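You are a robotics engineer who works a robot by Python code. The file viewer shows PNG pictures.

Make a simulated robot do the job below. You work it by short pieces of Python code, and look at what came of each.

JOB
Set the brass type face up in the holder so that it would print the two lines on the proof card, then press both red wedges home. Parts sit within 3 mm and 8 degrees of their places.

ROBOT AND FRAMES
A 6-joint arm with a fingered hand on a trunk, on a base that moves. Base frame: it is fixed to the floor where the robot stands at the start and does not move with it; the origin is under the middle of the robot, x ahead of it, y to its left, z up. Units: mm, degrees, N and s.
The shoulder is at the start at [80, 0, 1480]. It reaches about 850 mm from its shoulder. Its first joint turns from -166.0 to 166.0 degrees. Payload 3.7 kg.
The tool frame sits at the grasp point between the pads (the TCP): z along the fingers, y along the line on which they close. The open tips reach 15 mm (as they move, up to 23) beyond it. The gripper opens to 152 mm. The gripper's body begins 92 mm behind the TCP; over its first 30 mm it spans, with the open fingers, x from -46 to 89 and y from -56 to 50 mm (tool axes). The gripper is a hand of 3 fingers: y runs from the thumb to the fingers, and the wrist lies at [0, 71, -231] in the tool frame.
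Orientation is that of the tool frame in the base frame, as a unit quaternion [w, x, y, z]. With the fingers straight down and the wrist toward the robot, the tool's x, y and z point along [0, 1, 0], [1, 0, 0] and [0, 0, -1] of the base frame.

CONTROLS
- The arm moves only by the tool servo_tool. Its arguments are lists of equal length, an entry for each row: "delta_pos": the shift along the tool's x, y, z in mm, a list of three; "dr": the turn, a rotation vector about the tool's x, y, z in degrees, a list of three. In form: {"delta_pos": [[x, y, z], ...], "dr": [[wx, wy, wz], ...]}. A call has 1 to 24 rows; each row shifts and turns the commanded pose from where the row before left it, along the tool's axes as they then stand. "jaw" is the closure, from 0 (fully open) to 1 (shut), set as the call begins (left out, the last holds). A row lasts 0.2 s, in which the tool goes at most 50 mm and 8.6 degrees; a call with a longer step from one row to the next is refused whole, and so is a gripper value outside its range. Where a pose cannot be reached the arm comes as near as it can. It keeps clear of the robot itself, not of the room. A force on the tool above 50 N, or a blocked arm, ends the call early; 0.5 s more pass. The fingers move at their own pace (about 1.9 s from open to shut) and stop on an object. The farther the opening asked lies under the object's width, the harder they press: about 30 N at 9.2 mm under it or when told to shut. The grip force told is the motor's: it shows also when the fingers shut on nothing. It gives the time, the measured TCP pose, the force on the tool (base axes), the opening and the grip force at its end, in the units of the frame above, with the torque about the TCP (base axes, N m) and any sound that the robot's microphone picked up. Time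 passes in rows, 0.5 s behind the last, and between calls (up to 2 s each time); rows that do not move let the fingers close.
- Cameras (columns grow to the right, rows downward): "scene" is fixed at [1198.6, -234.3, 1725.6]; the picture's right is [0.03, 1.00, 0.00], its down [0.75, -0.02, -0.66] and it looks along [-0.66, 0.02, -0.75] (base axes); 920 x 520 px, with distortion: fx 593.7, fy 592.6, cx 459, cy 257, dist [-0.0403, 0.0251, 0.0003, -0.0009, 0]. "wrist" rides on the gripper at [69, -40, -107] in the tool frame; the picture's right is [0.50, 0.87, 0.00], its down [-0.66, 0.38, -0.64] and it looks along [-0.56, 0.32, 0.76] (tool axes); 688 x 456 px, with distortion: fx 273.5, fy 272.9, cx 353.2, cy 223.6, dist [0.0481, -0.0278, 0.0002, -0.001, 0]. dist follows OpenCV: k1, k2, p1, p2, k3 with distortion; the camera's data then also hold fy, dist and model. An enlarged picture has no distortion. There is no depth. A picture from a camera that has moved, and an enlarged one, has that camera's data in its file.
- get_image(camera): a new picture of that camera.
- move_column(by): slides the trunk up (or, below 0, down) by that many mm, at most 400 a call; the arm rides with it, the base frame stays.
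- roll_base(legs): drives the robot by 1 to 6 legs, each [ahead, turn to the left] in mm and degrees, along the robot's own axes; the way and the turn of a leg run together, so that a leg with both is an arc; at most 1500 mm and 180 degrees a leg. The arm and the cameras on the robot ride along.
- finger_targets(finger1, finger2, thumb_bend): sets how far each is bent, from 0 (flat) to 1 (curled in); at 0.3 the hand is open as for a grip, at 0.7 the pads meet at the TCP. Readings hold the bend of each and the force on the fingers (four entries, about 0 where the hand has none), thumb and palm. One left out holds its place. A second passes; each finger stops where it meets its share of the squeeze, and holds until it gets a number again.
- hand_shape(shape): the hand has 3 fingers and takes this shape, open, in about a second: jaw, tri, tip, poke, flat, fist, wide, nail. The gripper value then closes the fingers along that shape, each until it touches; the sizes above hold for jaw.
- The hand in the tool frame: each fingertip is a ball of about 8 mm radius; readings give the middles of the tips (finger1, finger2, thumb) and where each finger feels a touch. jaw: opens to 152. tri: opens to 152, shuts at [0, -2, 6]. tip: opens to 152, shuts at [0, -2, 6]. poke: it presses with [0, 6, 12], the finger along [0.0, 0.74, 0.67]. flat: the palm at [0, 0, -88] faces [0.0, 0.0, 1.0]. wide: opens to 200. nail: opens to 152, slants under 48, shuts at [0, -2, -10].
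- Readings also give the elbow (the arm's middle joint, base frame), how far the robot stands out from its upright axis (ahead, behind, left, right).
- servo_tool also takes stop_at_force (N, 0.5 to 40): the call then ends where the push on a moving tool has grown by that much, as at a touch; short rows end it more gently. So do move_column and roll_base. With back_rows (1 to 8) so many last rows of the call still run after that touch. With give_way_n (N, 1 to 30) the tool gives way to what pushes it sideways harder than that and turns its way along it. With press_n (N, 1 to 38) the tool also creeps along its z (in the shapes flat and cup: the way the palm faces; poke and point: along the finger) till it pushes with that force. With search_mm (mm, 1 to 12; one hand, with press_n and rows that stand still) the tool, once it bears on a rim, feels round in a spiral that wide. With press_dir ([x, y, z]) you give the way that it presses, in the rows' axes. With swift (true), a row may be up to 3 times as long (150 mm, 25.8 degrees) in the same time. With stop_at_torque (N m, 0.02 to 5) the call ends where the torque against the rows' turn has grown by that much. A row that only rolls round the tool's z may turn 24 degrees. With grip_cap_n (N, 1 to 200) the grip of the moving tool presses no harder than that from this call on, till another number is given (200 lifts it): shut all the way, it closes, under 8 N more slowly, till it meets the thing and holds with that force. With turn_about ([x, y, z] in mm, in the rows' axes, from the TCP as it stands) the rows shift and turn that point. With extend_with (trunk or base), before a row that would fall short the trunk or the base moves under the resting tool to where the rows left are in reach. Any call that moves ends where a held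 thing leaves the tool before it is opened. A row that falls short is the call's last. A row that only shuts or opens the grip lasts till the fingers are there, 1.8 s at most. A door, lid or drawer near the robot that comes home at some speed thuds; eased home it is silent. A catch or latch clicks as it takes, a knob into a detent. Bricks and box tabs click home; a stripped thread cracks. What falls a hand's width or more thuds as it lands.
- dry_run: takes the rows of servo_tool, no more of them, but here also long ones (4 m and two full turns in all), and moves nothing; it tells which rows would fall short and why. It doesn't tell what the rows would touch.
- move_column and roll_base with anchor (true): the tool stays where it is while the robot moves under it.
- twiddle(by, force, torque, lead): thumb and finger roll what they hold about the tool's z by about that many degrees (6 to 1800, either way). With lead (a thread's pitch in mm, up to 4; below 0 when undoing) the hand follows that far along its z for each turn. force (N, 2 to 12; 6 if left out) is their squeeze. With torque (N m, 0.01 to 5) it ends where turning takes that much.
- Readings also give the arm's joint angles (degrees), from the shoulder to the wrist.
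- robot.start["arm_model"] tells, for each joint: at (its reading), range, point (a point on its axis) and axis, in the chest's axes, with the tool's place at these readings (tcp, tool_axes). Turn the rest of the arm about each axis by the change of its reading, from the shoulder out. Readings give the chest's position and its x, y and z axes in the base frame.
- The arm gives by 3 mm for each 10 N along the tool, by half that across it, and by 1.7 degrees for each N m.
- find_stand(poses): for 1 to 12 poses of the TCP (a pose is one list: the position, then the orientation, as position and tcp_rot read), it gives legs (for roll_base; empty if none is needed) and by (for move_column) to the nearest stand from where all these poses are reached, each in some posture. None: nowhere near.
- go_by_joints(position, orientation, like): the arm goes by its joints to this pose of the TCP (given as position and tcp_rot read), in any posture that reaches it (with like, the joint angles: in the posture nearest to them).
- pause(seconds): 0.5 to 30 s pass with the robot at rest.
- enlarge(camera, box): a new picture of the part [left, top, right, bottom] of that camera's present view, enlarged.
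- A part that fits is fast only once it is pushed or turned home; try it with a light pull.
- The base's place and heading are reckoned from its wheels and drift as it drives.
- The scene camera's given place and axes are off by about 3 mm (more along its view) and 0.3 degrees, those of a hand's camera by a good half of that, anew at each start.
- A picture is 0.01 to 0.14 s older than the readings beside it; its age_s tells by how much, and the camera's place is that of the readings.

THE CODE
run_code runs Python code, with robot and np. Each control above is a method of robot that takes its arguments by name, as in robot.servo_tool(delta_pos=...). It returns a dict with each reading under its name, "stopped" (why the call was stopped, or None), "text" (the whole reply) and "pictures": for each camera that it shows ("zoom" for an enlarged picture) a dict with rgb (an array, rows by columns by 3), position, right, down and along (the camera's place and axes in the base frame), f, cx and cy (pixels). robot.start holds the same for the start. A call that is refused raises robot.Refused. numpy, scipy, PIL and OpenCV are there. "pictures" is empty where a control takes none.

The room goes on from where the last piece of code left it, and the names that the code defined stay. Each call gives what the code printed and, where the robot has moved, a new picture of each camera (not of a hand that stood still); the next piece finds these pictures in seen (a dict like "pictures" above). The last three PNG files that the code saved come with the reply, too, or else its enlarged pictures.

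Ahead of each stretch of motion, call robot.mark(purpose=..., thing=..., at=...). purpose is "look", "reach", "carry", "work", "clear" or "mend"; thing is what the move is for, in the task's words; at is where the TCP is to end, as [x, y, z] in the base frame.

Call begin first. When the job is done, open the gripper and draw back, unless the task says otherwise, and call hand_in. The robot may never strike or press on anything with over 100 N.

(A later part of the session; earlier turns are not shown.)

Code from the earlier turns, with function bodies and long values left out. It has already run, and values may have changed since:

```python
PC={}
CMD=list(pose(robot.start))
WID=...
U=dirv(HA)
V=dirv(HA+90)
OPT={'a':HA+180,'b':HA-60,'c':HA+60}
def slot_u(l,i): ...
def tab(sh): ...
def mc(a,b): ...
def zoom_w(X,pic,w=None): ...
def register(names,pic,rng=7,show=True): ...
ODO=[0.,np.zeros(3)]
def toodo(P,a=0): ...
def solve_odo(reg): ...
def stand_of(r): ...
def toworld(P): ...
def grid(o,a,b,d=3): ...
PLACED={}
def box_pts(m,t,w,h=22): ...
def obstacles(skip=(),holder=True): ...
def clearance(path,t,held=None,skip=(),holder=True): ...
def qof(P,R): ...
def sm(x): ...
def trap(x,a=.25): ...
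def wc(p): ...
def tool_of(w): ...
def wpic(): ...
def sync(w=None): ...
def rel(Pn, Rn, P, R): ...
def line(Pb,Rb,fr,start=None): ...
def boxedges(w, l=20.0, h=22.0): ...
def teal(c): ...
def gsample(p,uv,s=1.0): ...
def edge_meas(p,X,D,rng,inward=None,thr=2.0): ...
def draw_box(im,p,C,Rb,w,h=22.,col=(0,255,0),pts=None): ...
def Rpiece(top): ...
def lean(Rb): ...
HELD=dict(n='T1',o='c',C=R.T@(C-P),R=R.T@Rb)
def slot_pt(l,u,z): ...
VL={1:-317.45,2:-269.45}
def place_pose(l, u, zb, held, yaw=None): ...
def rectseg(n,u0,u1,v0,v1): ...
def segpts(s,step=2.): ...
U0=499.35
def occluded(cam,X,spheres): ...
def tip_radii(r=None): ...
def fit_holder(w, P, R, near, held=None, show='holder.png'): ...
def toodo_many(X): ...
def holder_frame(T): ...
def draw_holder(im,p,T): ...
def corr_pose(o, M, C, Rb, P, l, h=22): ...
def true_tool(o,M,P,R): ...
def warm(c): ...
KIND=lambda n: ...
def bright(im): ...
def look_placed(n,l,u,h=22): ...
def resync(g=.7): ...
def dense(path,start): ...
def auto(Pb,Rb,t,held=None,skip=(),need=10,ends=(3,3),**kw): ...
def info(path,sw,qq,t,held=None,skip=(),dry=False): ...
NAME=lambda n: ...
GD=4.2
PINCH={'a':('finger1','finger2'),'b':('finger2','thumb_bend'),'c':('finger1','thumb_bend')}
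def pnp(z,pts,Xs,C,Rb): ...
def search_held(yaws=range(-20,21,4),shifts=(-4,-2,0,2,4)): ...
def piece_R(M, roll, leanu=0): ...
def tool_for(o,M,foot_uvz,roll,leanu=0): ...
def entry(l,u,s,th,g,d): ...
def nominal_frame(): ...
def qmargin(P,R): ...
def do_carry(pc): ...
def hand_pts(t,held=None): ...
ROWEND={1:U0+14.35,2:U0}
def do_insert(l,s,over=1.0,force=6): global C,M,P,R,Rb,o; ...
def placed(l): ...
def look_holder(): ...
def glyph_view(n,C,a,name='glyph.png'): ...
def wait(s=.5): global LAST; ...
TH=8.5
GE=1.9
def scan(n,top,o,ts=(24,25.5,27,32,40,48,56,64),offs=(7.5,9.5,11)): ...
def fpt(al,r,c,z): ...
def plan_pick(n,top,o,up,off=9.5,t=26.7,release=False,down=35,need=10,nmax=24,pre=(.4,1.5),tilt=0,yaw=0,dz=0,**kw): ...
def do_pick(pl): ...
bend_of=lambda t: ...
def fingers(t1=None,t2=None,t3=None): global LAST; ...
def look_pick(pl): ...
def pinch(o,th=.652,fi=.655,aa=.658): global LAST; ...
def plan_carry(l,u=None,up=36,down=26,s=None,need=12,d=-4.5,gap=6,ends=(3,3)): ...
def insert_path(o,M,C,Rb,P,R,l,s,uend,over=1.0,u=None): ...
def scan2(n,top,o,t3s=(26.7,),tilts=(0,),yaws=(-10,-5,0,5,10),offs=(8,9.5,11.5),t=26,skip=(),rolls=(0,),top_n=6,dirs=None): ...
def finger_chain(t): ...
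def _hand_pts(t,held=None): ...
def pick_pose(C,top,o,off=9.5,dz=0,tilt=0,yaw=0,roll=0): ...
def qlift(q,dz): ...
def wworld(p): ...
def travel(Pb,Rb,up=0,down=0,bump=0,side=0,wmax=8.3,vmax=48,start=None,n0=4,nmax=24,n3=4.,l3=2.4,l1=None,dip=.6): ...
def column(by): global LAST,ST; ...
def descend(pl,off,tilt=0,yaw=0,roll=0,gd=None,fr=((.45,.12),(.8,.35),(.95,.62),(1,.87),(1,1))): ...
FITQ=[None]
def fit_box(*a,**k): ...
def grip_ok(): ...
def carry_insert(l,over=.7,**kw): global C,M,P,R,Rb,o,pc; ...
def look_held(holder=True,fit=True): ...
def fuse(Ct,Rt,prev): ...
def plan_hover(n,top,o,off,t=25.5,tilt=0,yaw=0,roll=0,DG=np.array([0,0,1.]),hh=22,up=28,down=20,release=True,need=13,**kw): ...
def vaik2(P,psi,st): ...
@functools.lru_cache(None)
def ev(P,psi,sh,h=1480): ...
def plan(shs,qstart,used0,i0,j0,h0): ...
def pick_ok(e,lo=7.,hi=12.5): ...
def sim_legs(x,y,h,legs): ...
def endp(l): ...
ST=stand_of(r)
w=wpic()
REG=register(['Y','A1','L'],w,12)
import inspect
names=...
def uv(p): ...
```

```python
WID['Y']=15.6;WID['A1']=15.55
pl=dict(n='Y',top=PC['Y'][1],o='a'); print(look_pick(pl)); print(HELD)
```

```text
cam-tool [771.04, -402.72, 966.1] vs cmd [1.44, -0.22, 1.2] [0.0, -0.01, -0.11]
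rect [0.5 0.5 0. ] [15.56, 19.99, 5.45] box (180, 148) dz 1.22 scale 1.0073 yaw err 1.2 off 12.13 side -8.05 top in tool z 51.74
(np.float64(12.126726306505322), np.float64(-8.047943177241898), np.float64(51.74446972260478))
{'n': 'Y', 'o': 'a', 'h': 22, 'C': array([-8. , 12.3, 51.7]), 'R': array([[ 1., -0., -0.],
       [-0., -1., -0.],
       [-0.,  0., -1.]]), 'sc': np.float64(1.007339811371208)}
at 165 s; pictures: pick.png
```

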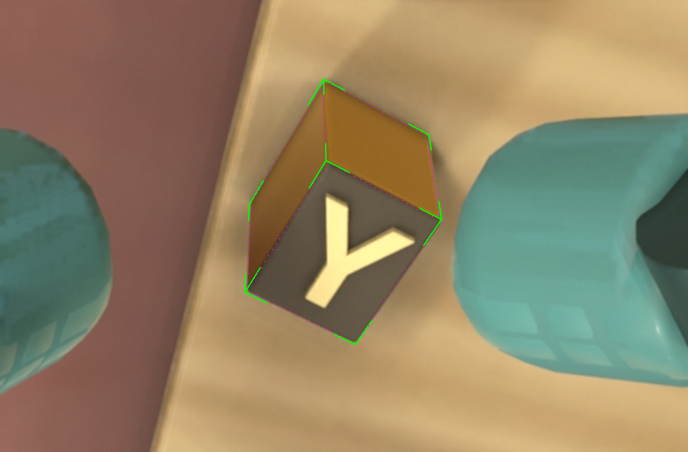

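```python
robot.mark(purpose='reach',thing=NAME('Y'),at=(toodo(PC['Y'][0])[0]).round().tolist())
e=descend(pl,9.5,fr=((.35,.14),(.75,.4),(.95,.66),(1,.88),(1,1)));print(e,pick_ok(e))
```

```text
[(31, 'Y'), (19, 'Y'), (9, 'Y'), (3, 'Y'), (3, 'Y')]
t 168.3 P [ 778.1 -400.2  914.6] err [ 0.4 -0.4 -0.6] rot err [0.0, 0.1, -0.19] psi 91.4 F [0.9, 0.0, -1.5] w 36.8 g 0.2 q [-9.4, 27.7, 0.0, 59.2, -40.0, -89.7, -85.6] stop None
[0.0, 0.1, 0.1, 0.1, 0.0, 0.0]
cam-tool [778.84, -400.26, 915.93] vs cmd [1.12, -0.5, 0.78] [-0.13, 0.22, -0.25]
rect [0.3 0.3 0. ] [15.74, 20.0, 4.87] box (163, 116) dz 1.18 scale 1.0098 yaw err 0.1 off 9.5 side 0.11 top in tool z 1.52
(np.float64(9.49580614286599), np.float64(0.10669334214252753), np.float64(1.522367537391915)) True
at 168 s; pictures: scene, wrist, pick.png
```

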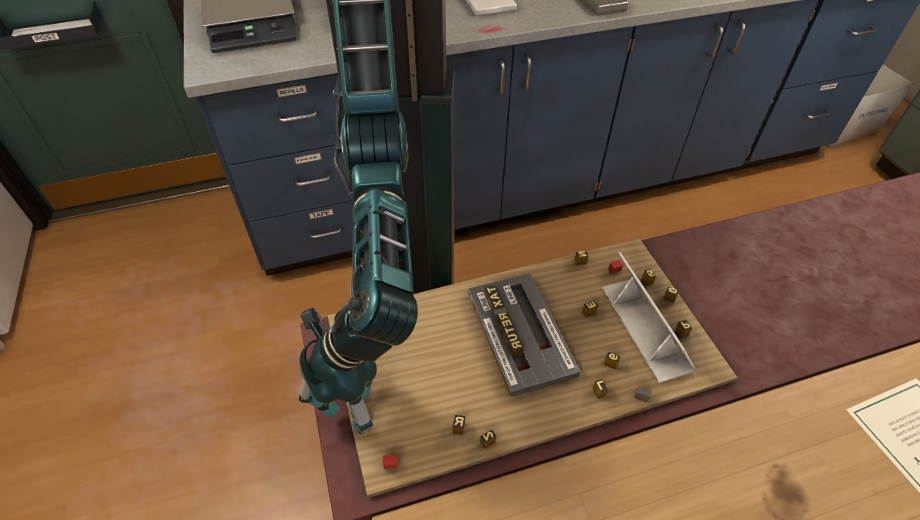

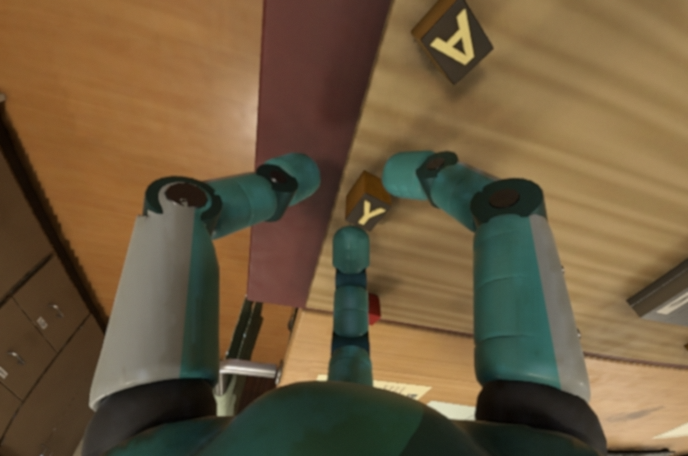

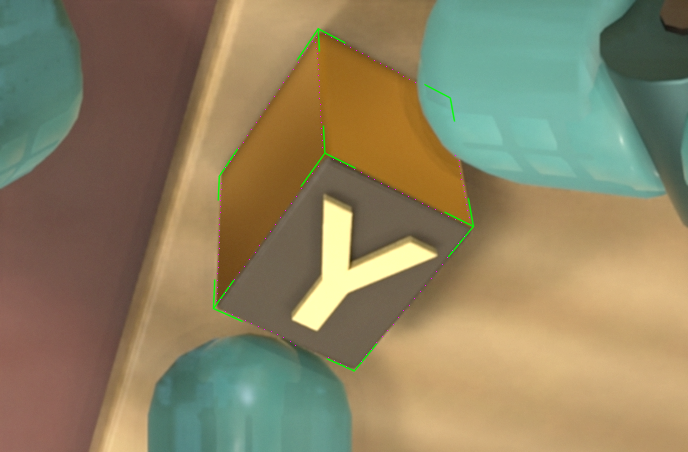

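```python
pinch('a');C,Rb,P,R=search_held();print(grip_ok())
pc=plan_carry(2)
o,M=nominal_frame()
for s in (-1,1):
    ps=[tool_for(o,M,entry(2,pc['u'],s,TH,GE,d),s*TH) for d in (-4.5,0,3)]+[tool_for(o,M,[U0+8,VL[2],900],0)]
    print(s,clearance(ps,tip_radii(),skip=('Y',),holder=False),clearance(ps,tip_radii(),skip=('Y',)))
```

```text
t 169.4 bend [0.64, 0.64, 0.6] forces [5.8, 5.8, 0.0, 0.1, 0.0, 0.0] tips [[16.2, 8.9, 7.6], [-16.8, 9.2, 6.8], [-0.7, -26.1, 6.4]] [18.5 19.2 26.1] touch [[9.7, 9.1, 7.2], [-10.2, 8.3, 7.5], None] g 5.6 F [0.0, 0.0, 0.1] None
fit (109, 89) in hand [-0.2  7.9  0.7] [ 778.9 -392.1  915.5] lean ([-0.4, -0.1], np.float64(-177.88)) turned 0.7
True
sides [(-1, np.float64(27.3)), (1, np.float64(31.4))] upright 31.4
bump,side (0, 0.35) clear 16
rows 23 swift True maxrot 9.8 maxtilt 8 q6min -95.4 q7 -87.0 -145.0 q4min 60.0
. . . . . . 23A1 22A1 23A1 23A1 . . . . 23ho 16X 17X 20X . . 17ho 9ho 5ho
every row is in reach
-1 [(10, 'T1'), (7, 'T1'), (5, 'T1'), (5, 'T1')] [(10, 'T1'), (7, 'T1'), (4, 'holder'), (0, 'holder')]
1 [(17, 'A2'), (14, 'T1'), (13, 'T1'), (5, 'T1')] [(11, 'holder'), (7, 'holder'), (4, 'holder'), (0, 'holder')]
at 169 s; pictures: scene, wrist, tips.png
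```

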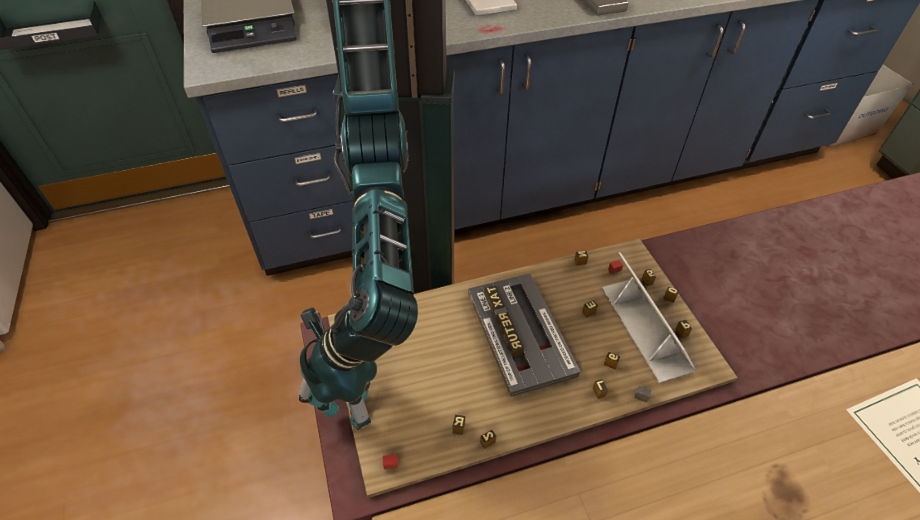

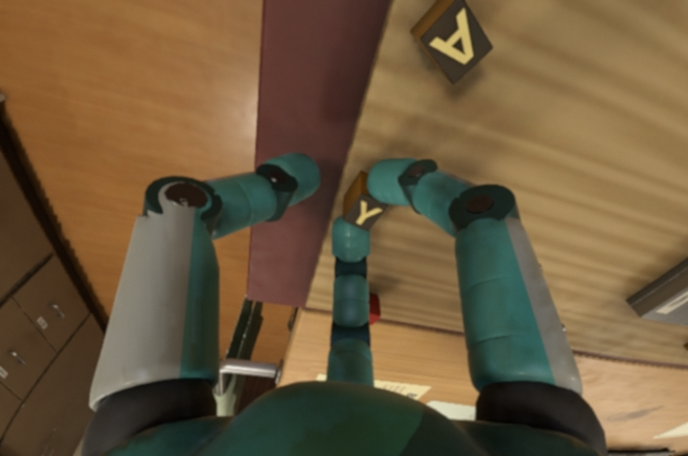

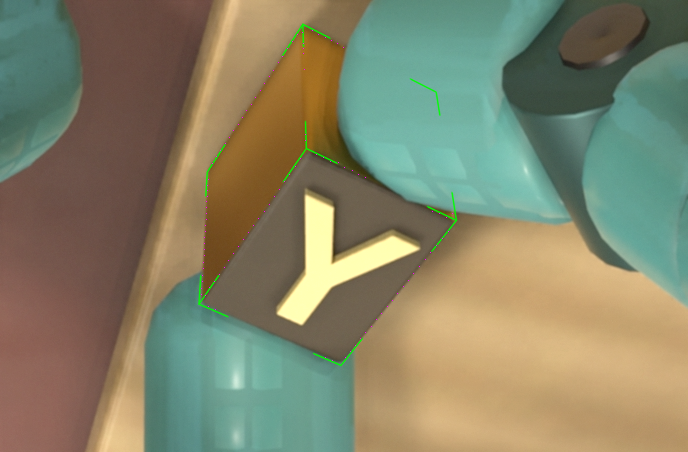

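```python
Pf,Rf=tool_for(o,M,[U0+50,VL[2],900],0)
for t in (18.8,21,23,25,26.5):
    print(t,clearance([(Pf+[0,0,z],Rf) for z in (0,1.5,4,8)],(t,t,26.5),skip=('Y',),holder=False))
```

```text
18.8 [(5, 'X'), (6, 'X'), (7, 'X'), (10, 'X')]
21 [(4, 'X'), (5, 'X'), (6, 'X'), (9, 'X')]
23 [(3, 'X'), (4, 'X'), (5, 'X'), (8, 'X')]
25 [(2, 'X'), (3, 'X'), (4, 'X'), (6, 'X')]
26.5 [(1, 'X'), (2, 'X'), (3, 'X'), (5, 'X')]
at 169 s; pictures: none, as the robot has not moved
```

```python
print(pc['s'])
assert pc['s']==1
c0=HELD['C'].copy();o,M,C,Rb,P,R=do_carry(pc);print(FITQ)
```

```text
-1
Traceback (most recent call last):
  File "code119", line 3, in <module>
    assert pc['s']==1
           ^^^^^^^^^^
AssertionError
at 169 s; pictures: none, as the robot has not moved
```

```python
pc=plan_carry(2,s=1)
if pc['ok'] and min(pc['cl'])>=3:
    c0=HELD['C'].copy();o,M,C,Rb,P,R=do_carry(pc);print(FITQ)
```

```text
sides [(1, np.float64(31.4))] upright 31.4
bump,side (12, 0) clear 16
rows 20 swift False maxrot 8.2 maxtilt 9 q6min -95.5 q7 -87.0 -141.0 q4min 60.0
. . . . . . . . . . 22U 16T2 16E1 18R3 22X . . 17ho 8ho 5ho
every row is in reach
t 173.9 P [ 571.2 -123.9  937.9] err [-1.3 -0.1  1.1] rot err [0.27, -0.31, 0.21] psi -165.1 F [-0.1, -0.2, -1.1] w 23.7 g 5.8 q [-62.4, 0.3, 0.0, 102.6, -32.7, -76.9, -140.4] stop None
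[5.9, 6.1, 0.0, 0.0, 0.0, 0.0] [18.5 19.2 26.1]
cam-tool [570.32, -124.74, 936.93] vs cmd [-2.21, -0.97, 0.12] [0.12, -0.19, 0.16]
holder [-2.6, -0.07, -0.73, -0.01, 0.01, 0.08] n 326 inl 275 mad 0.29
fit (121, 81) raw [-0.7  8.   1.2] in hand [-0.5  7.9  1. ] top uvz [513.33, -268.27, 936.19] foot [513.52, -271.4, 914.42] lean,yaw ([0.3, -8.2], np.float64(-88.82))
[(121, 81)]
at 174 s; pictures: scene, wrist, tips.png
```

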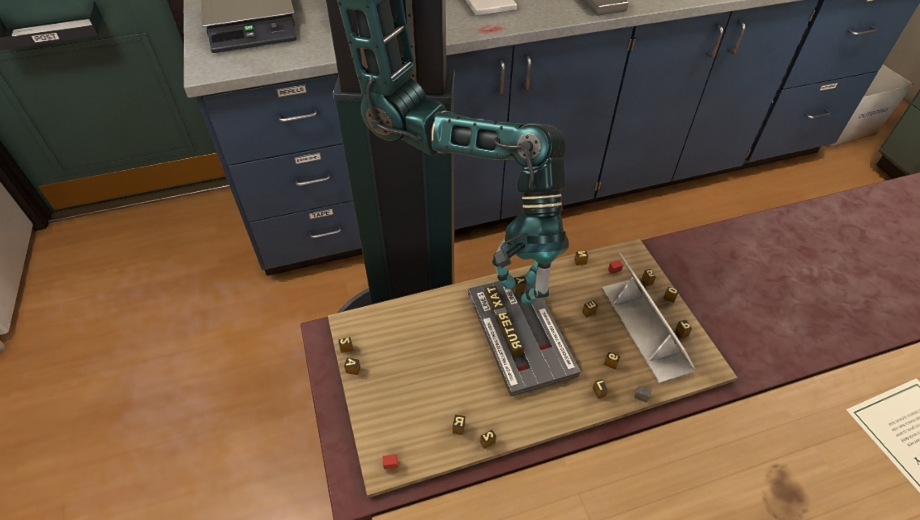

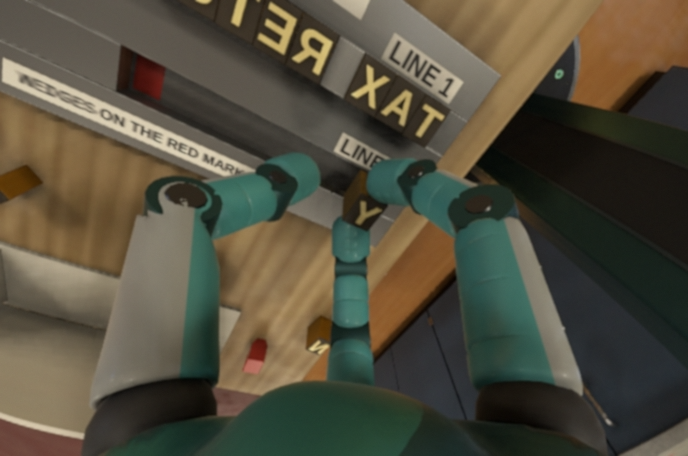

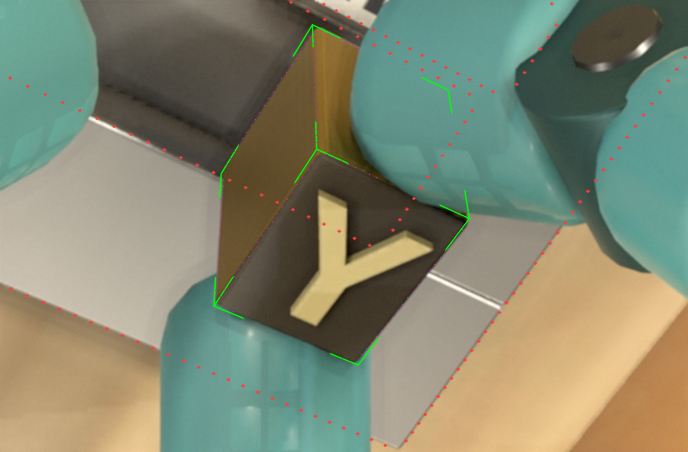

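```python
do_insert(2,1,over=.7);look_holder()
```

```text
zf 901.8 slide 7.1 qmargin 32.5
t 177.0 P [ 565.9 -127.9  924.4] err [-0.4 -0.8  0.1] rot err [0.19, -0.21, 0.19] psi -166.4 F [-0.2, 1.3, -0.6] w 24.6 g 3.0 q [-57.9, -3.9, 0.0, 105.1, -26.1, -70.1, -138.7] stop None
[2.4, 2.8, 0.1, 0.1, 0.0, 0.1] [19.6 19.8 26.1]
cam-tool [565.76, -127.37, 924.0] vs cmd [-0.53, -0.31, -0.3] [0.1, -0.26, 0.17]
holder [-1.63, 0.86, -0.37, -0.32, -0.31, -0.07] n 317 inl 267 mad 0.3
fit (126, 105) raw [-0.3  8.3 -0.6] in hand [-0.6  8.5 -0.1] top uvz [506.41, -269.85, 924.13] foot [507.23, -269.95, 902.15] lean,yaw ([2.1, -0.3], np.float64(-90.19))
wanted u 507.15000000000003
at 177 s; pictures: scene, wrist, tips.png, holder.png
```

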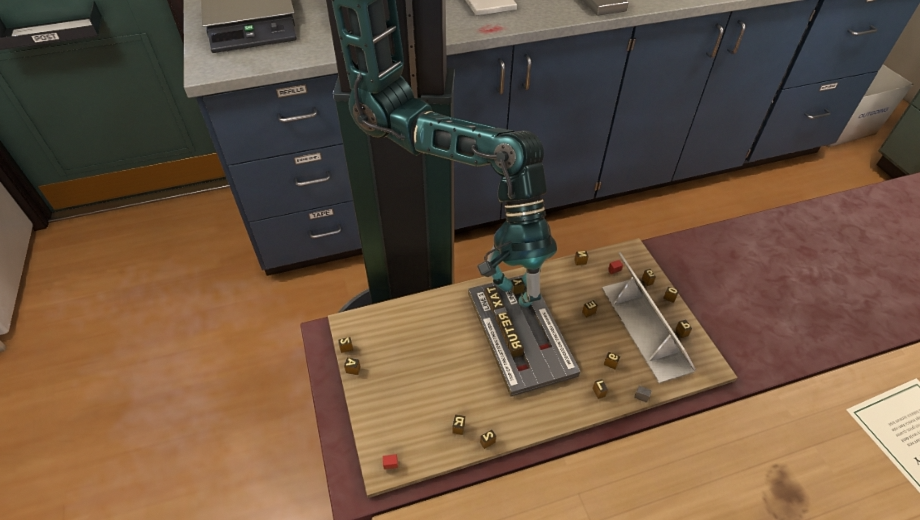

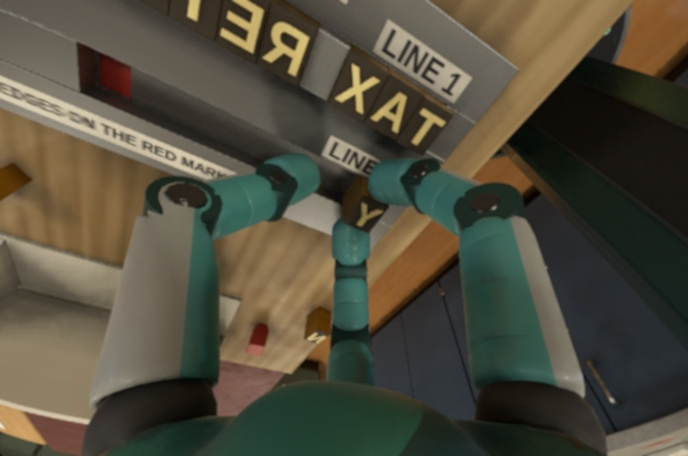

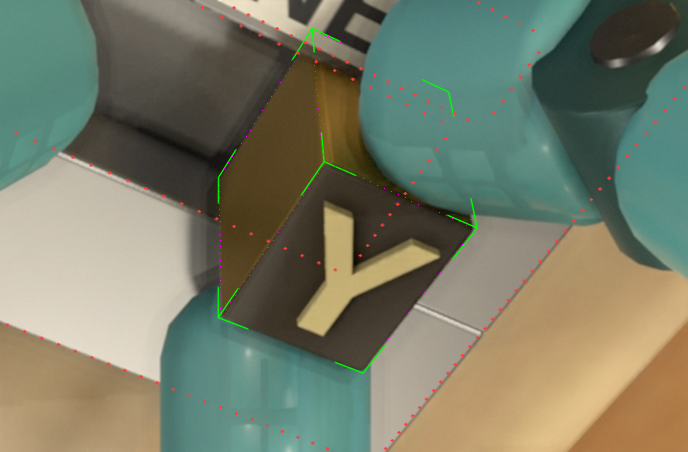

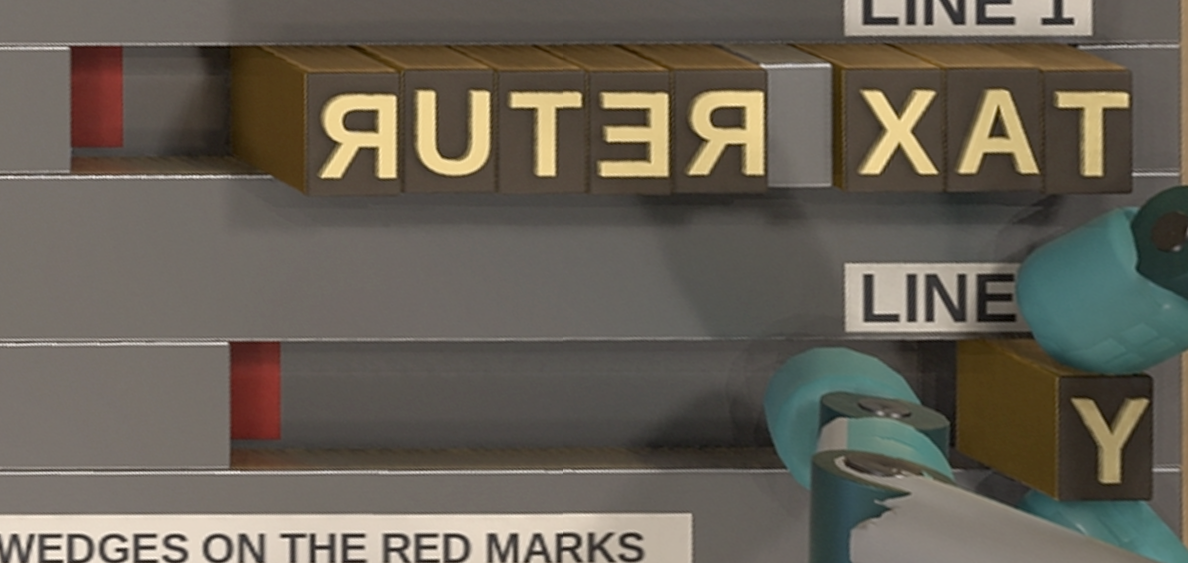

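```python
placed(2)
ODO[1]=ODO[1]+[-1.2,.3,-.2]
def plan_pick(n,top,o,up,off=9.5,t=26.7,release=False,down=35,need=10,nmax=24,pre=(.4,1.5),tilt=0,yaw=0,dz=0,roll=0,**kw):
    resync();C,a=toodo(PC[n][0],top);Pg,Rg=pick_pose(C,a,o,off,6.2-GD+dz,tilt,yaw,roll);jaw=None if np.ndim(t) else round((84-t)/75.4,3)
    pre=[(CMD[0]+(z if np.ndim(z) else [0,0,z]),CMD[1]) for z in pre] if release else []
    path,sw,qq=auto(Pg,Rg,t,up=up,down=down,start=pre[-1] if pre else None,nmax=nmax-len(pre),need=need,ends=(3 if np.any(up) else 1,4),**kw)
    path=pre+path;ok,cl=info(path,sw,qq,t);return dict(n=n,top=top,o=o,path=path,sw=sw,ok=ok,cl=cl[2:],Pg=Pg,jaw=jaw,off=off,rel=release)
Z=np.array([0,0,1.])
PRE2=(.8*V+.5*Z,2.2*V+2*Z)
scan2('E2',116,'b',t3s=(26.5,),t=26.5,yaws=(-12,-8,-4,0,4,8),rolls=(-6,0,6),tilts=(-6,0,6),top_n=10)
scan2('E2',116,'a',t3s=(26.5,),t=26.5,yaws=(-8,0,8),top_n=3)
scan2('E2',116,'c',t3s=(26.5,),t=26.5,yaws=(-8,0,8),top_n=3)
```

```text
E2 (7, 26.5, 0, -6, -12, 9.5, np.float64(18.3), [(12, 'card'), (9, 'card'), (7, 'card'), (10, 'card'), (17, 'card')])
E2 (8, 26.5, 6, -6, -8, 9.5, np.float64(21.5), [(11, 'card'), (8, 'card'), (8, 'card'), (11, 'card'), (18, 'card')])
E2 (7, 26.5, 0, -6, -12, 8, np.float64(18.5), [(12, 'card'), (9, 'card'), (7, 'card'), (10, 'card'), (17, 'card')])
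E2 (7, 26.5, 0, -6, -12, 11.5, np.float64(18.0), [(12, 'card'), (9, 'card'), (7, 'card'), (10, 'card'), (16, 'card')])
E2 (8, 26.5, 6, -6, -8, 8, np.float64(21.6), [(11, 'card'), (8, 'card'), (8, 'card'), (12, 'card'), (18, 'card')])
E2 (9, 26.5, 6, -6, -12, 9.5, np.float64(19.5), [(12, 'card'), (9, 'card'), (9, 'card'), (12, 'card'), (18, 'card')])
E2 (8, 26.5, 6, -6, -8, 11.5, np.float64(21.3), [(11, 'card'), (8, 'card'), (8, 'card'), (11, 'card'), (18, 'card')])
E2 (6, 26.5, 0, -6, -8, 9.5, np.float64(20.1), [(11, 'card'), (8, 'card'), (6, 'card'), (9, 'card'), (16, 'card')])
E2 (6, 26.5, 0, -6, -4, 11.5, np.float64(21.8), [(11, 'card'), (8, 'card'), (6, 'card'), (9, 'card'), (15, 'card')])
E2 (9, 26.5, 6, -6, -12, 8, np.float64(19.6), [(12, 'card'), (9, 'card'), (9, 'card'), (13, 'card'), (19, 'card')])
E2 (1, 26.5, 0, 0, 0, 11.5, np.float64(4.7), [(7, 'card'), (4, 'card'), (1, 'card'), (1, 'card'), (6, 'card')])
E2 (1, 26.5, 0, 0, -8, 9.5, np.float64(7.3), [(8, 'card'), (4, 'card'), (1, 'card'), (2, 'card'), (7, 'card')])
E2 (1, 26.5, 0, 0, -8, 8, np.float64(5.7), [(8, 'card'), (4, 'card'), (1, 'card'), (1, 'card'), (7, 'card')])
E2 (1, 26.5, 0, 0, 0, 11.5, np.float64(35.1), [(7, 'card'), (4, 'card'), (1, 'card'), (1, 'card'), (6, 'card')])
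E2 (1, 26.5, 0, 0, -8, 9.5, np.float64(25.4), [(8, 'card'), (4, 'card'), (1, 'card'), (2, 'card'), (7, 'card')])
E2 (1, 26.5, 0, 0, -8, 8, np.float64(25.6), [(8, 'card'), (4, 'card'), (1, 'card'), (1, 'card'), (7, 'card')])
at 177 s; pictures: none, as the robot has not moved
```

```python
def appr(n,top,o,dirs,yaws=(0,),rolls=(0,),tilts=(0,),t=26.5,off=9.5,hs=(0,4,8,12,16,22,30,40),skip=()):
    C,a=toodo(PC[n][0],top)
    for yaw in yaws:
      for ro in rolls:
       for ti in tilts:
        Pg,Rg=pick_pose(C,a,o,off,6.2-GD+.3,ti,yaw,ro)
        for k,d in dirs.items():
            ps=[(Pg+d*h,Rg) for h in hs]
            print(n,'yaw',yaw,'roll',ro,'tilt',ti,k,'qm',round(qmargin(Pg,Rg),1),' '.join(f'{c}{l[:2]}' for c,l in clearance(ps,t,skip=(n,)+tuple(skip))),'| own',[c for c,l in clearance(ps[:5],t,skip=[m for m in PC if m!=n])])
appr('E2',116,'b',{'.25':Z-.25*V,'.4':Z-.4*V},yaws=(-8,-4,0),rolls=(0,-3))
```

```text
E2 yaw -8 roll 0 tilt 0 .25 qm 18.6 8ca 7ca 6ca 5ca 5ca 5ca 9ca 17ca | own [3, 2, 2, 3, 5]
E2 yaw -8 roll 0 tilt 0 .4 qm 18.6 8ca 8ca 7ca 7ca 7ca 8ca 13ca 21ca | own [3, 1, 0, 2, 4]
E2 yaw -8 roll -3 tilt 0 .25 qm 19.3 9ca 8ca 7ca 7ca 6ca 8ca 12ca 20ca | own [3, 2, 2, 4, 6]
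E2 yaw -8 roll -3 tilt 0 .4 qm 19.3 9ca 9ca 8ca 8ca 8ca 11ca 16ca 25ca | own [3, 1, 1, 3, 5]
E2 yaw -4 roll 0 tilt 0 .25 qm 20.4 7ca 6ca 5ca 4ca 4ca 4ca 8ca 16ca | own [3, 2, 2, 3, 4]
E2 yaw -4 roll 0 tilt 0 .4 qm 20.4 7ca 7ca 6ca 6ca 6ca 7ca 13ca 21ca | own [3, 2, 1, 2, 5]
E2 yaw -4 roll -3 tilt 0 .25 qm 21.1 9ca 8ca 7ca 6ca 5ca 7ca 12ca 20ca | own [3, 2, 2, 4, 5]
E2 yaw -4 roll -3 tilt 0 .4 qm 21.1 9ca 8ca 8ca 8ca 8ca 10ca 16ca 24ca | own [3, 2, 1, 3, 6]
E2 yaw 0 roll 0 tilt 0 .25 qm 22.3 6ca 6ca 5ca 4ca 4ca 3ca 8ca 16ca | own [4, 3, 2, 4, 4]
E2 yaw 0 roll 0 tilt 0 .4 qm 22.3 6ca 7ca 6ca 6ca 6ca 7ca 12ca 20ca | own [4, 2, 1, 2, 5]
E2 yaw 0 roll -3 tilt 0 .25 qm 23.1 8ca 7ca 6ca 6ca 5ca 7ca 11ca 19ca | own [4, 3, 3, 4, 5]
E2 yaw 0 roll -3 tilt 0 .4 qm 23.1 8ca 8ca 7ca 7ca 7ca 10ca 16ca 24ca | own [4, 2, 2, 3, 6]
at 177 s; pictures: none, as the robot has not moved
```

```python
def plan_hover(n,top,o,off,t=25.5,tilt=0,yaw=0,roll=0,DG=np.array([0,0,1.]),hh=22,up=28,down=20,release=True,need=13,pre=(.4,1.5),**kw):
    resync();C,a=toodo(PC[n][0],top);Pg,Rg=pick_pose(C,a,o,off,6.2-GD,tilt,yaw,roll);jaw=None if np.ndim(t) else round((84-t)/75.4,3)
    pre=[(CMD[0]+(z if np.ndim(z) else [0,0,z]),CMD[1]) for z in pre] if release else []
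    path,sw,qq=auto(Pg+DG*hh,Rg,t,up=up,down=DG*down,start=pre[-1] if pre else None,nmax=24-len(pre),need=need,ends=(3,2),**kw)
    path=pre+path;ok,cl=info(path,sw,qq,t);return dict(n=n,top=top,o=o,path=path,sw=sw,ok=ok,cl=cl[3:],Pg=Pg,jaw=jaw,off=off)
DG=Z-.28*V
pl=plan_hover('E2',116,'b',9.5,t=26.,yaw=-4,roll=-3,DG=DG,hh=20,pre=PRE2,need=10)
```

```text
bump,side (0, 0) clear 7
rows 16 swift False maxrot 7.3 maxtilt 6 q6min -100.4 q7 -140.0 -85.0 q4min 70.0
2ho 1Y 5Y 18Y 17Y 13Y 9Y 15Y 18ho 24ho 21E2 22ca 18ca 13ca 9ca 7ca
every row is in reach
at 177 s; pictures: scene, wrist
```

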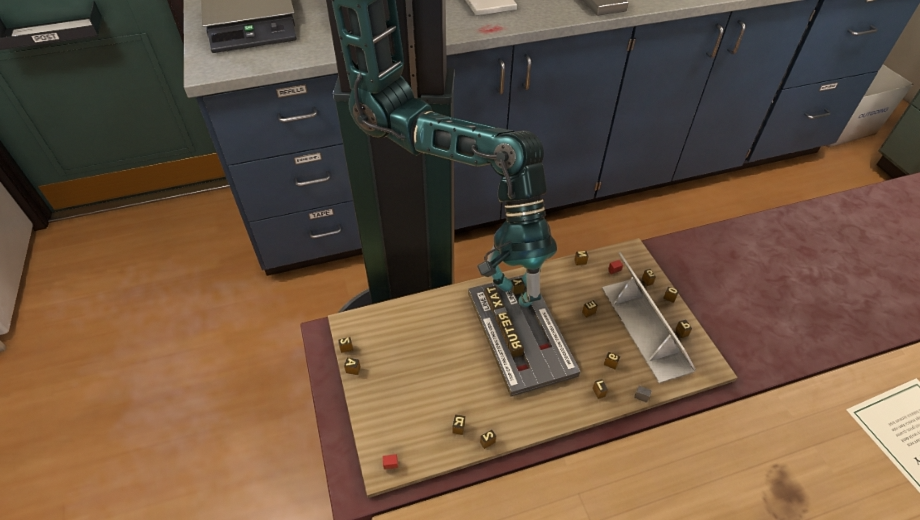

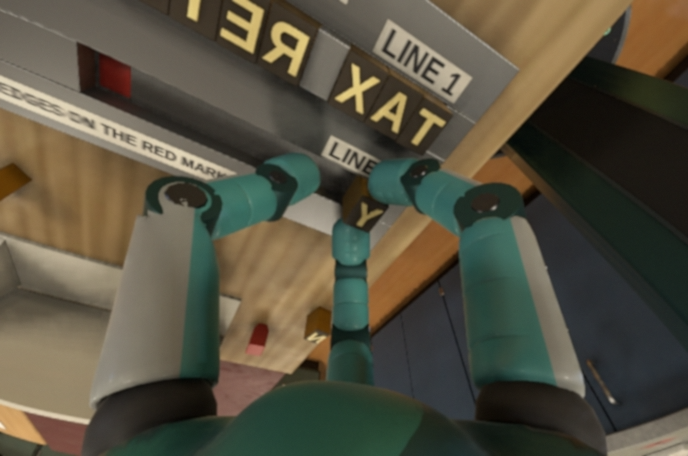

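```python
e=do_pick(pl);print(e);look_holder()
```

```text
t 181.0 P [595.4 -19.  934.5] err [-0.9 -1.  -1.6] rot err [0.23, -0.26, 0.11] psi 141.5 F [0.6, 0.5, 1.0] w 36.4 g 0.1 q [-65.2, 24.1, 0.0, 70.5, -37.5, -97.8, -84.6] stop None
[[22.1, 13.1, 6.9], [-21.9, 12.6, 6.3], [-0.7, -26.1, 6.4]] [0.61, 0.61, 0.61] [0.0, 0.0, 0.1, 0.0, 0.0, 0.1]
cam-tool [596.89, -19.68, 935.77] vs cmd [0.57, -1.63, -0.35] [0.08, -0.33, -0.05]
rect [ 1.6 -1.2  0. ] [13.73, 19.81, 4.72] box (166, 137) dz -0.16 scale 1.0019 yaw err 3.7 off 11.44 side 5.38 top in tool z 22.08
(np.float64(11.43735177976588), np.float64(5.384702386714959), np.float64(22.079601390736798))
at 181 s; pictures: scene, wrist, pick.png, holder.png
```

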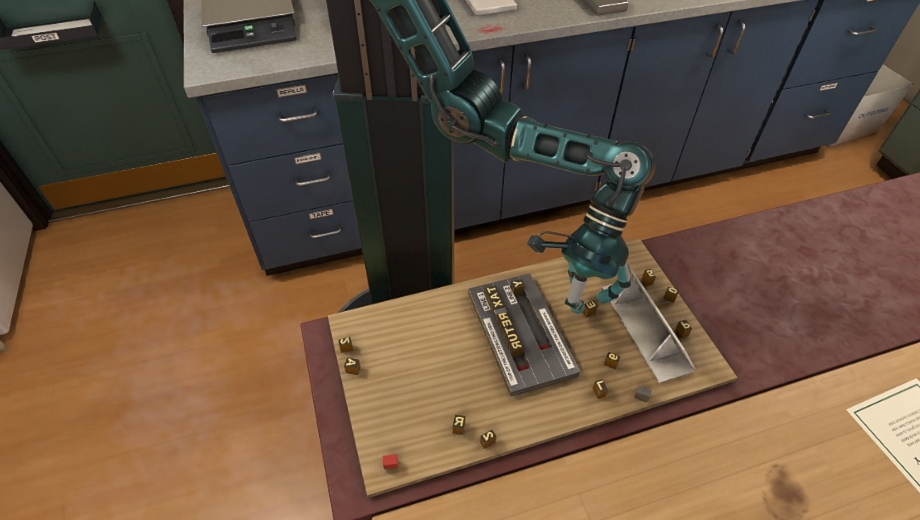

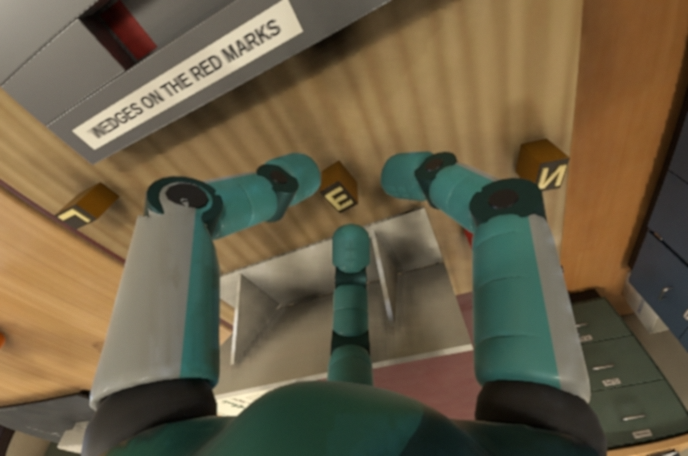

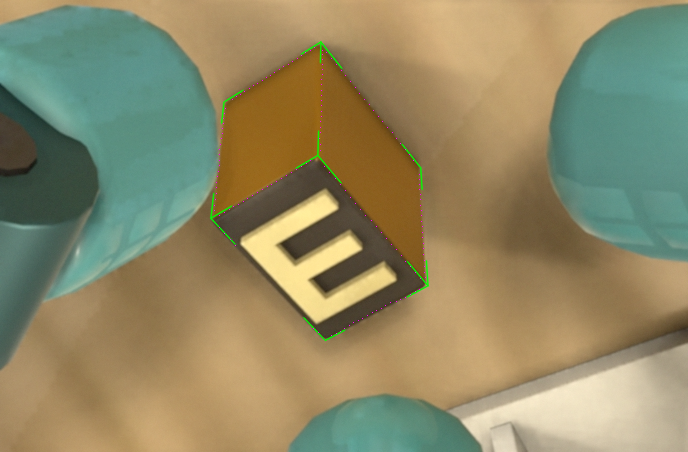

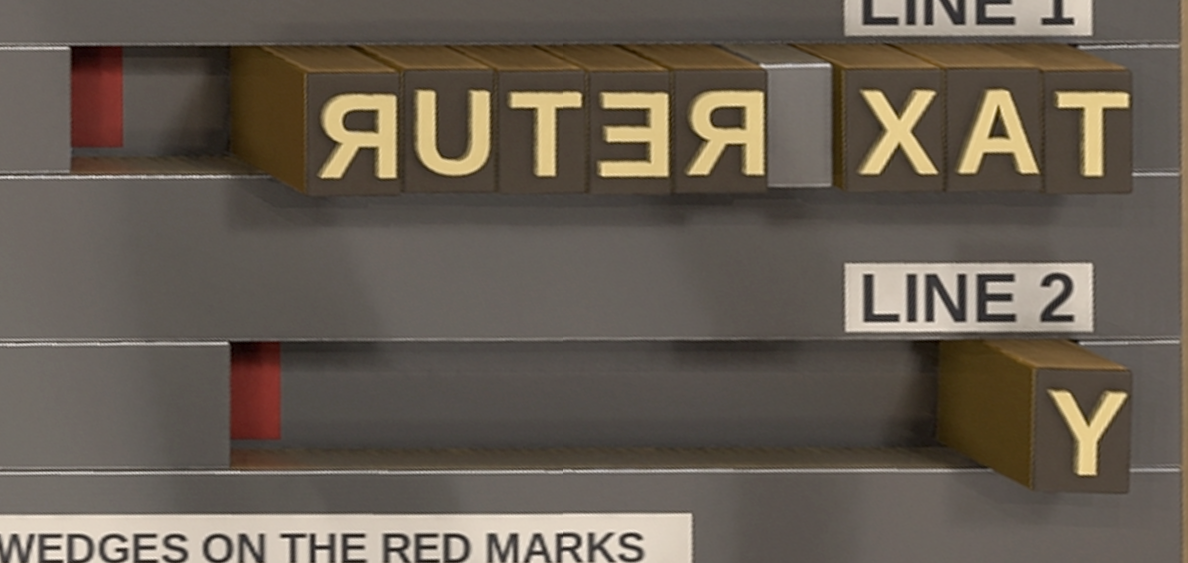

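```python
e=descend(pl,9.5,0,-4,-3,gd=GD-.3,fr=((.3,.22),(.65,.52),(.92,.82),(1,1)));print(e,pick_ok(e))
```

```text
[(5, 'E2'), (1, 'E2'), (0, 'E2'), (1, 'E2')]
t 182.4 P [594.2 -12.2 917.5] err [-1.4 -0.2  1.1] rot err [0.21, -0.13, 0.39] psi 141.5 F [-0.7, 1.0, -0.3] w 36.4 g 0.1 q [-65.5, 25.6, 0.0, 64.0, -36.8, -94.2, -81.5] stop None
[0.0, 0.0, 0.0, 0.0, 0.0, 0.0]
cam-tool [595.43, -12.46, 916.65] vs cmd [-0.19, -0.47, 0.28] [0.27, -0.1, 0.24]
rect [ 1.  -0.2  0. ] [13.74, 19.82, 4.32] box (143, 111) dz -0.07 scale 1.0023 yaw err 2.9 off 9.44 side -0.73 top in tool z 2.86
(np.float64(9.441002175748443), np.float64(-0.7250824616929897), np.float64(2.8620522621497457)) True
at 182 s; pictures: scene, wrist, pick.png
```

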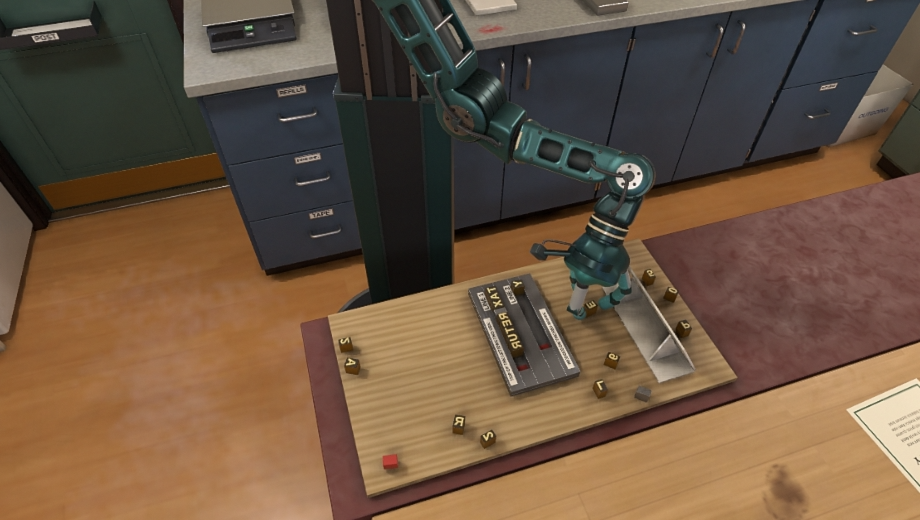

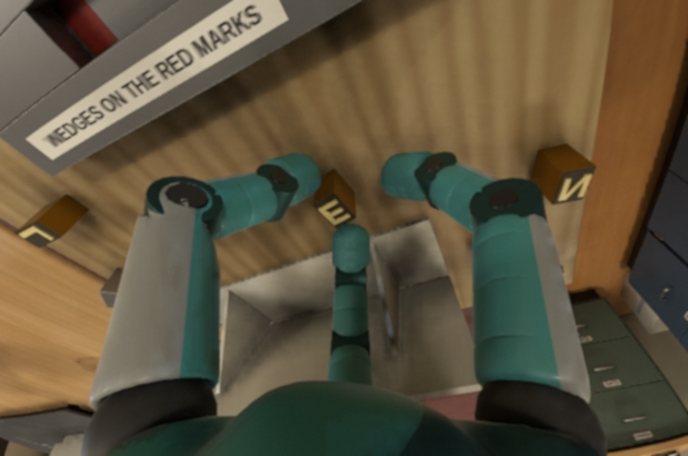

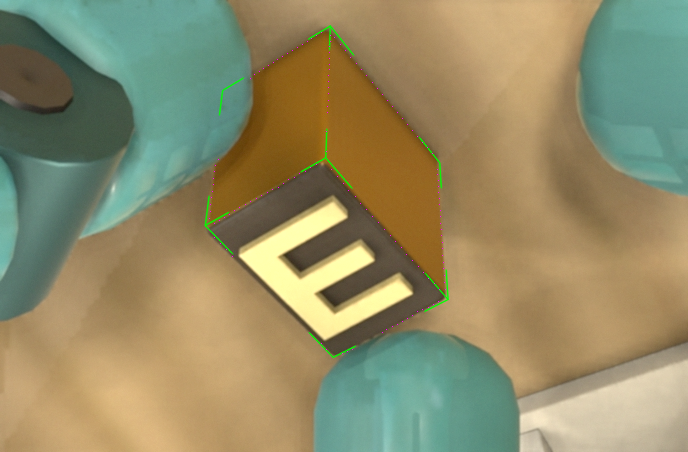

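```python
pinch('b',th=.657,fi=.655);C,Rb,P,R=search_held();print(grip_ok())
pc=plan_carry(2,s=1,up=(Z-.4*V)*32)
```

```text
t 183.7 bend [0.61, 0.64, 0.65] forces [0.0, 5.9, 0.1, 0.0, 5.9, 0.1] tips [[22.1, 13.1, 6.9], [-17.2, 10.9, 6.4], [0.1, -17.4, 5.6]] [25.7 20.4 17.4] touch [None, [-13.9, 4.9, 7.0], [-2.2, -12.5, 6.0]] g 5.9 F [-0.2, -0.4, 0.0] None
fit (106, 86) in hand [-8.8 -2.1  3.6] [602.4  -6.6 912.9] lean ([0.4, 2.6], np.float64(110.41)) turned -3.8
True
sides [(1, np.float64(6.8))] upright 9.6
bump,side (0, 0.2) clear 13
rows 24 swift True maxrot 13.6 maxtilt 34 q6min -111.1 q7 -82.0 95.0 q4min 65.0
11ca 11ca 19ca 23ca . . . . . . . . . . . 24ho 22ho 22ho 24ho . 18Y 10Y 7Y 5ho
every row is in reach
at 184 s; pictures: scene, wrist, tips.png
```

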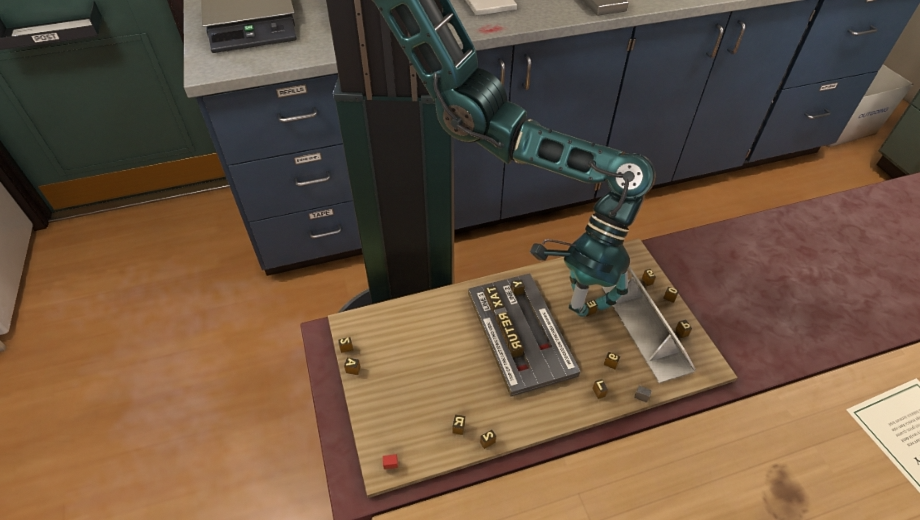

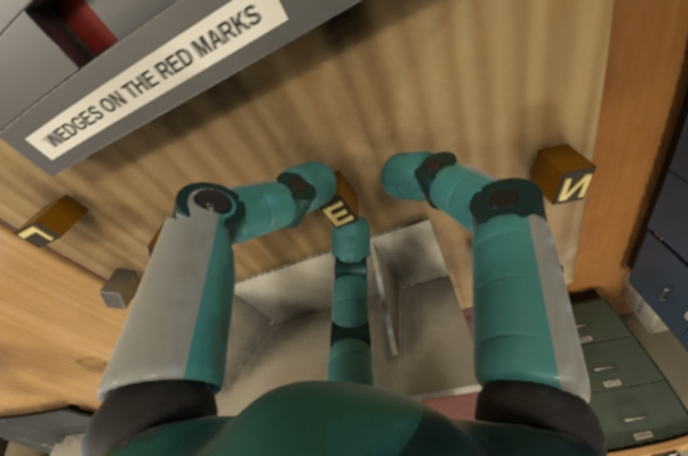

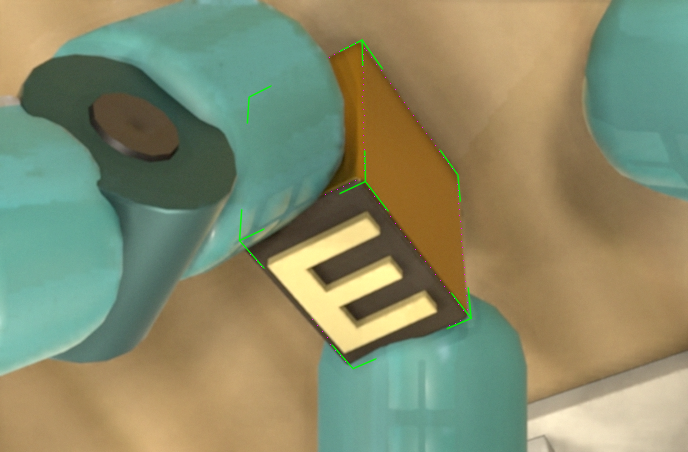

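```python
print(carry_insert(2,s=1,up=(Z-.4*V)*32));look_holder()
```

```text
sides [(1, np.float64(6.8))] upright 9.6
bump,side (0, 0.2) clear 13
rows 24 swift True maxrot 13.6 maxtilt 34 q6min -111.1 q7 -83.0 95.0 q4min 65.0
11ca 11ca 19ca 23ca . . . . . . . . . . . 24ho 23ho 22ho 24ho . 18Y 10Y 7Y 5ho
every row is in reach
t 188.8 P [ 584.6 -117.9  939.4] err [-0.4 -2.1  0.8] rot err [-0.09, 0.03, -0.39] psi -43.2 F [0.6, 0.3, -0.9] w 22.0 g 4.8 q [-46.2, 15.3, 0.0, 86.0, 28.6, -108.5, 95.5] stop None
[0.0, 5.2, 0.0, 0.1, 5.3, 0.0] [25.7 20.4 17.4]
cam-tool [584.7, -116.16, 940.14] vs cmd [-0.34, -0.35, 1.5] [-0.16, 0.07, -0.29]
holder [-0.44, -0.69, 0.29, 0.33, 0.17, -0.01] n 341 inl 228 mad 0.46
fit (114, 81) raw [-7.9 -2.2  2. ] in hand [-8.4 -2.   2.6] top uvz [528.27, -266.85, 937.9] foot [528.25, -270.32, 916.18] lean,yaw ([0.3, -9.0], np.float64(-92.17))
zf 900.1 slide 7.3 qmargin 6.0
t 191.7 P [ 577.8 -119.9  924.2] err [-0.7  0.3  0.9] rot err [-0.05, -0.02, -0.24] psi -41.7 F [0.1, -1.6, 0.6] w 21.3 g 6.4 q [-41.3, 11.6, 0.0, 87.3, 35.6, -106.3, 87.0] stop None
[0.1, 6.1, 0.1, 0.1, 6.9, 0.0] [25.7 20.8 16.1]
cam-tool [579.5, -120.59, 924.74] vs cmd [0.98, -0.36, 1.48] [-0.05, -0.06, -0.03]
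holder [-0.19, -1.61, 0.55, 0.35, 0.16, 0.07] n 340 inl 218 mad 0.48
fit (91, 70) raw [-9.3 -1.   3.4] in hand [-8.4 -1.4  2.1] top uvz [522.53, -269.23, 922.25] foot [523.26, -269.18, 900.26] lean,yaw ([1.9, 0.2], np.float64(-91.22))
wanted u 521.6500000000001
True
at 192 s; pictures: scene, wrist, hover.png, tips.png, holder.png
```

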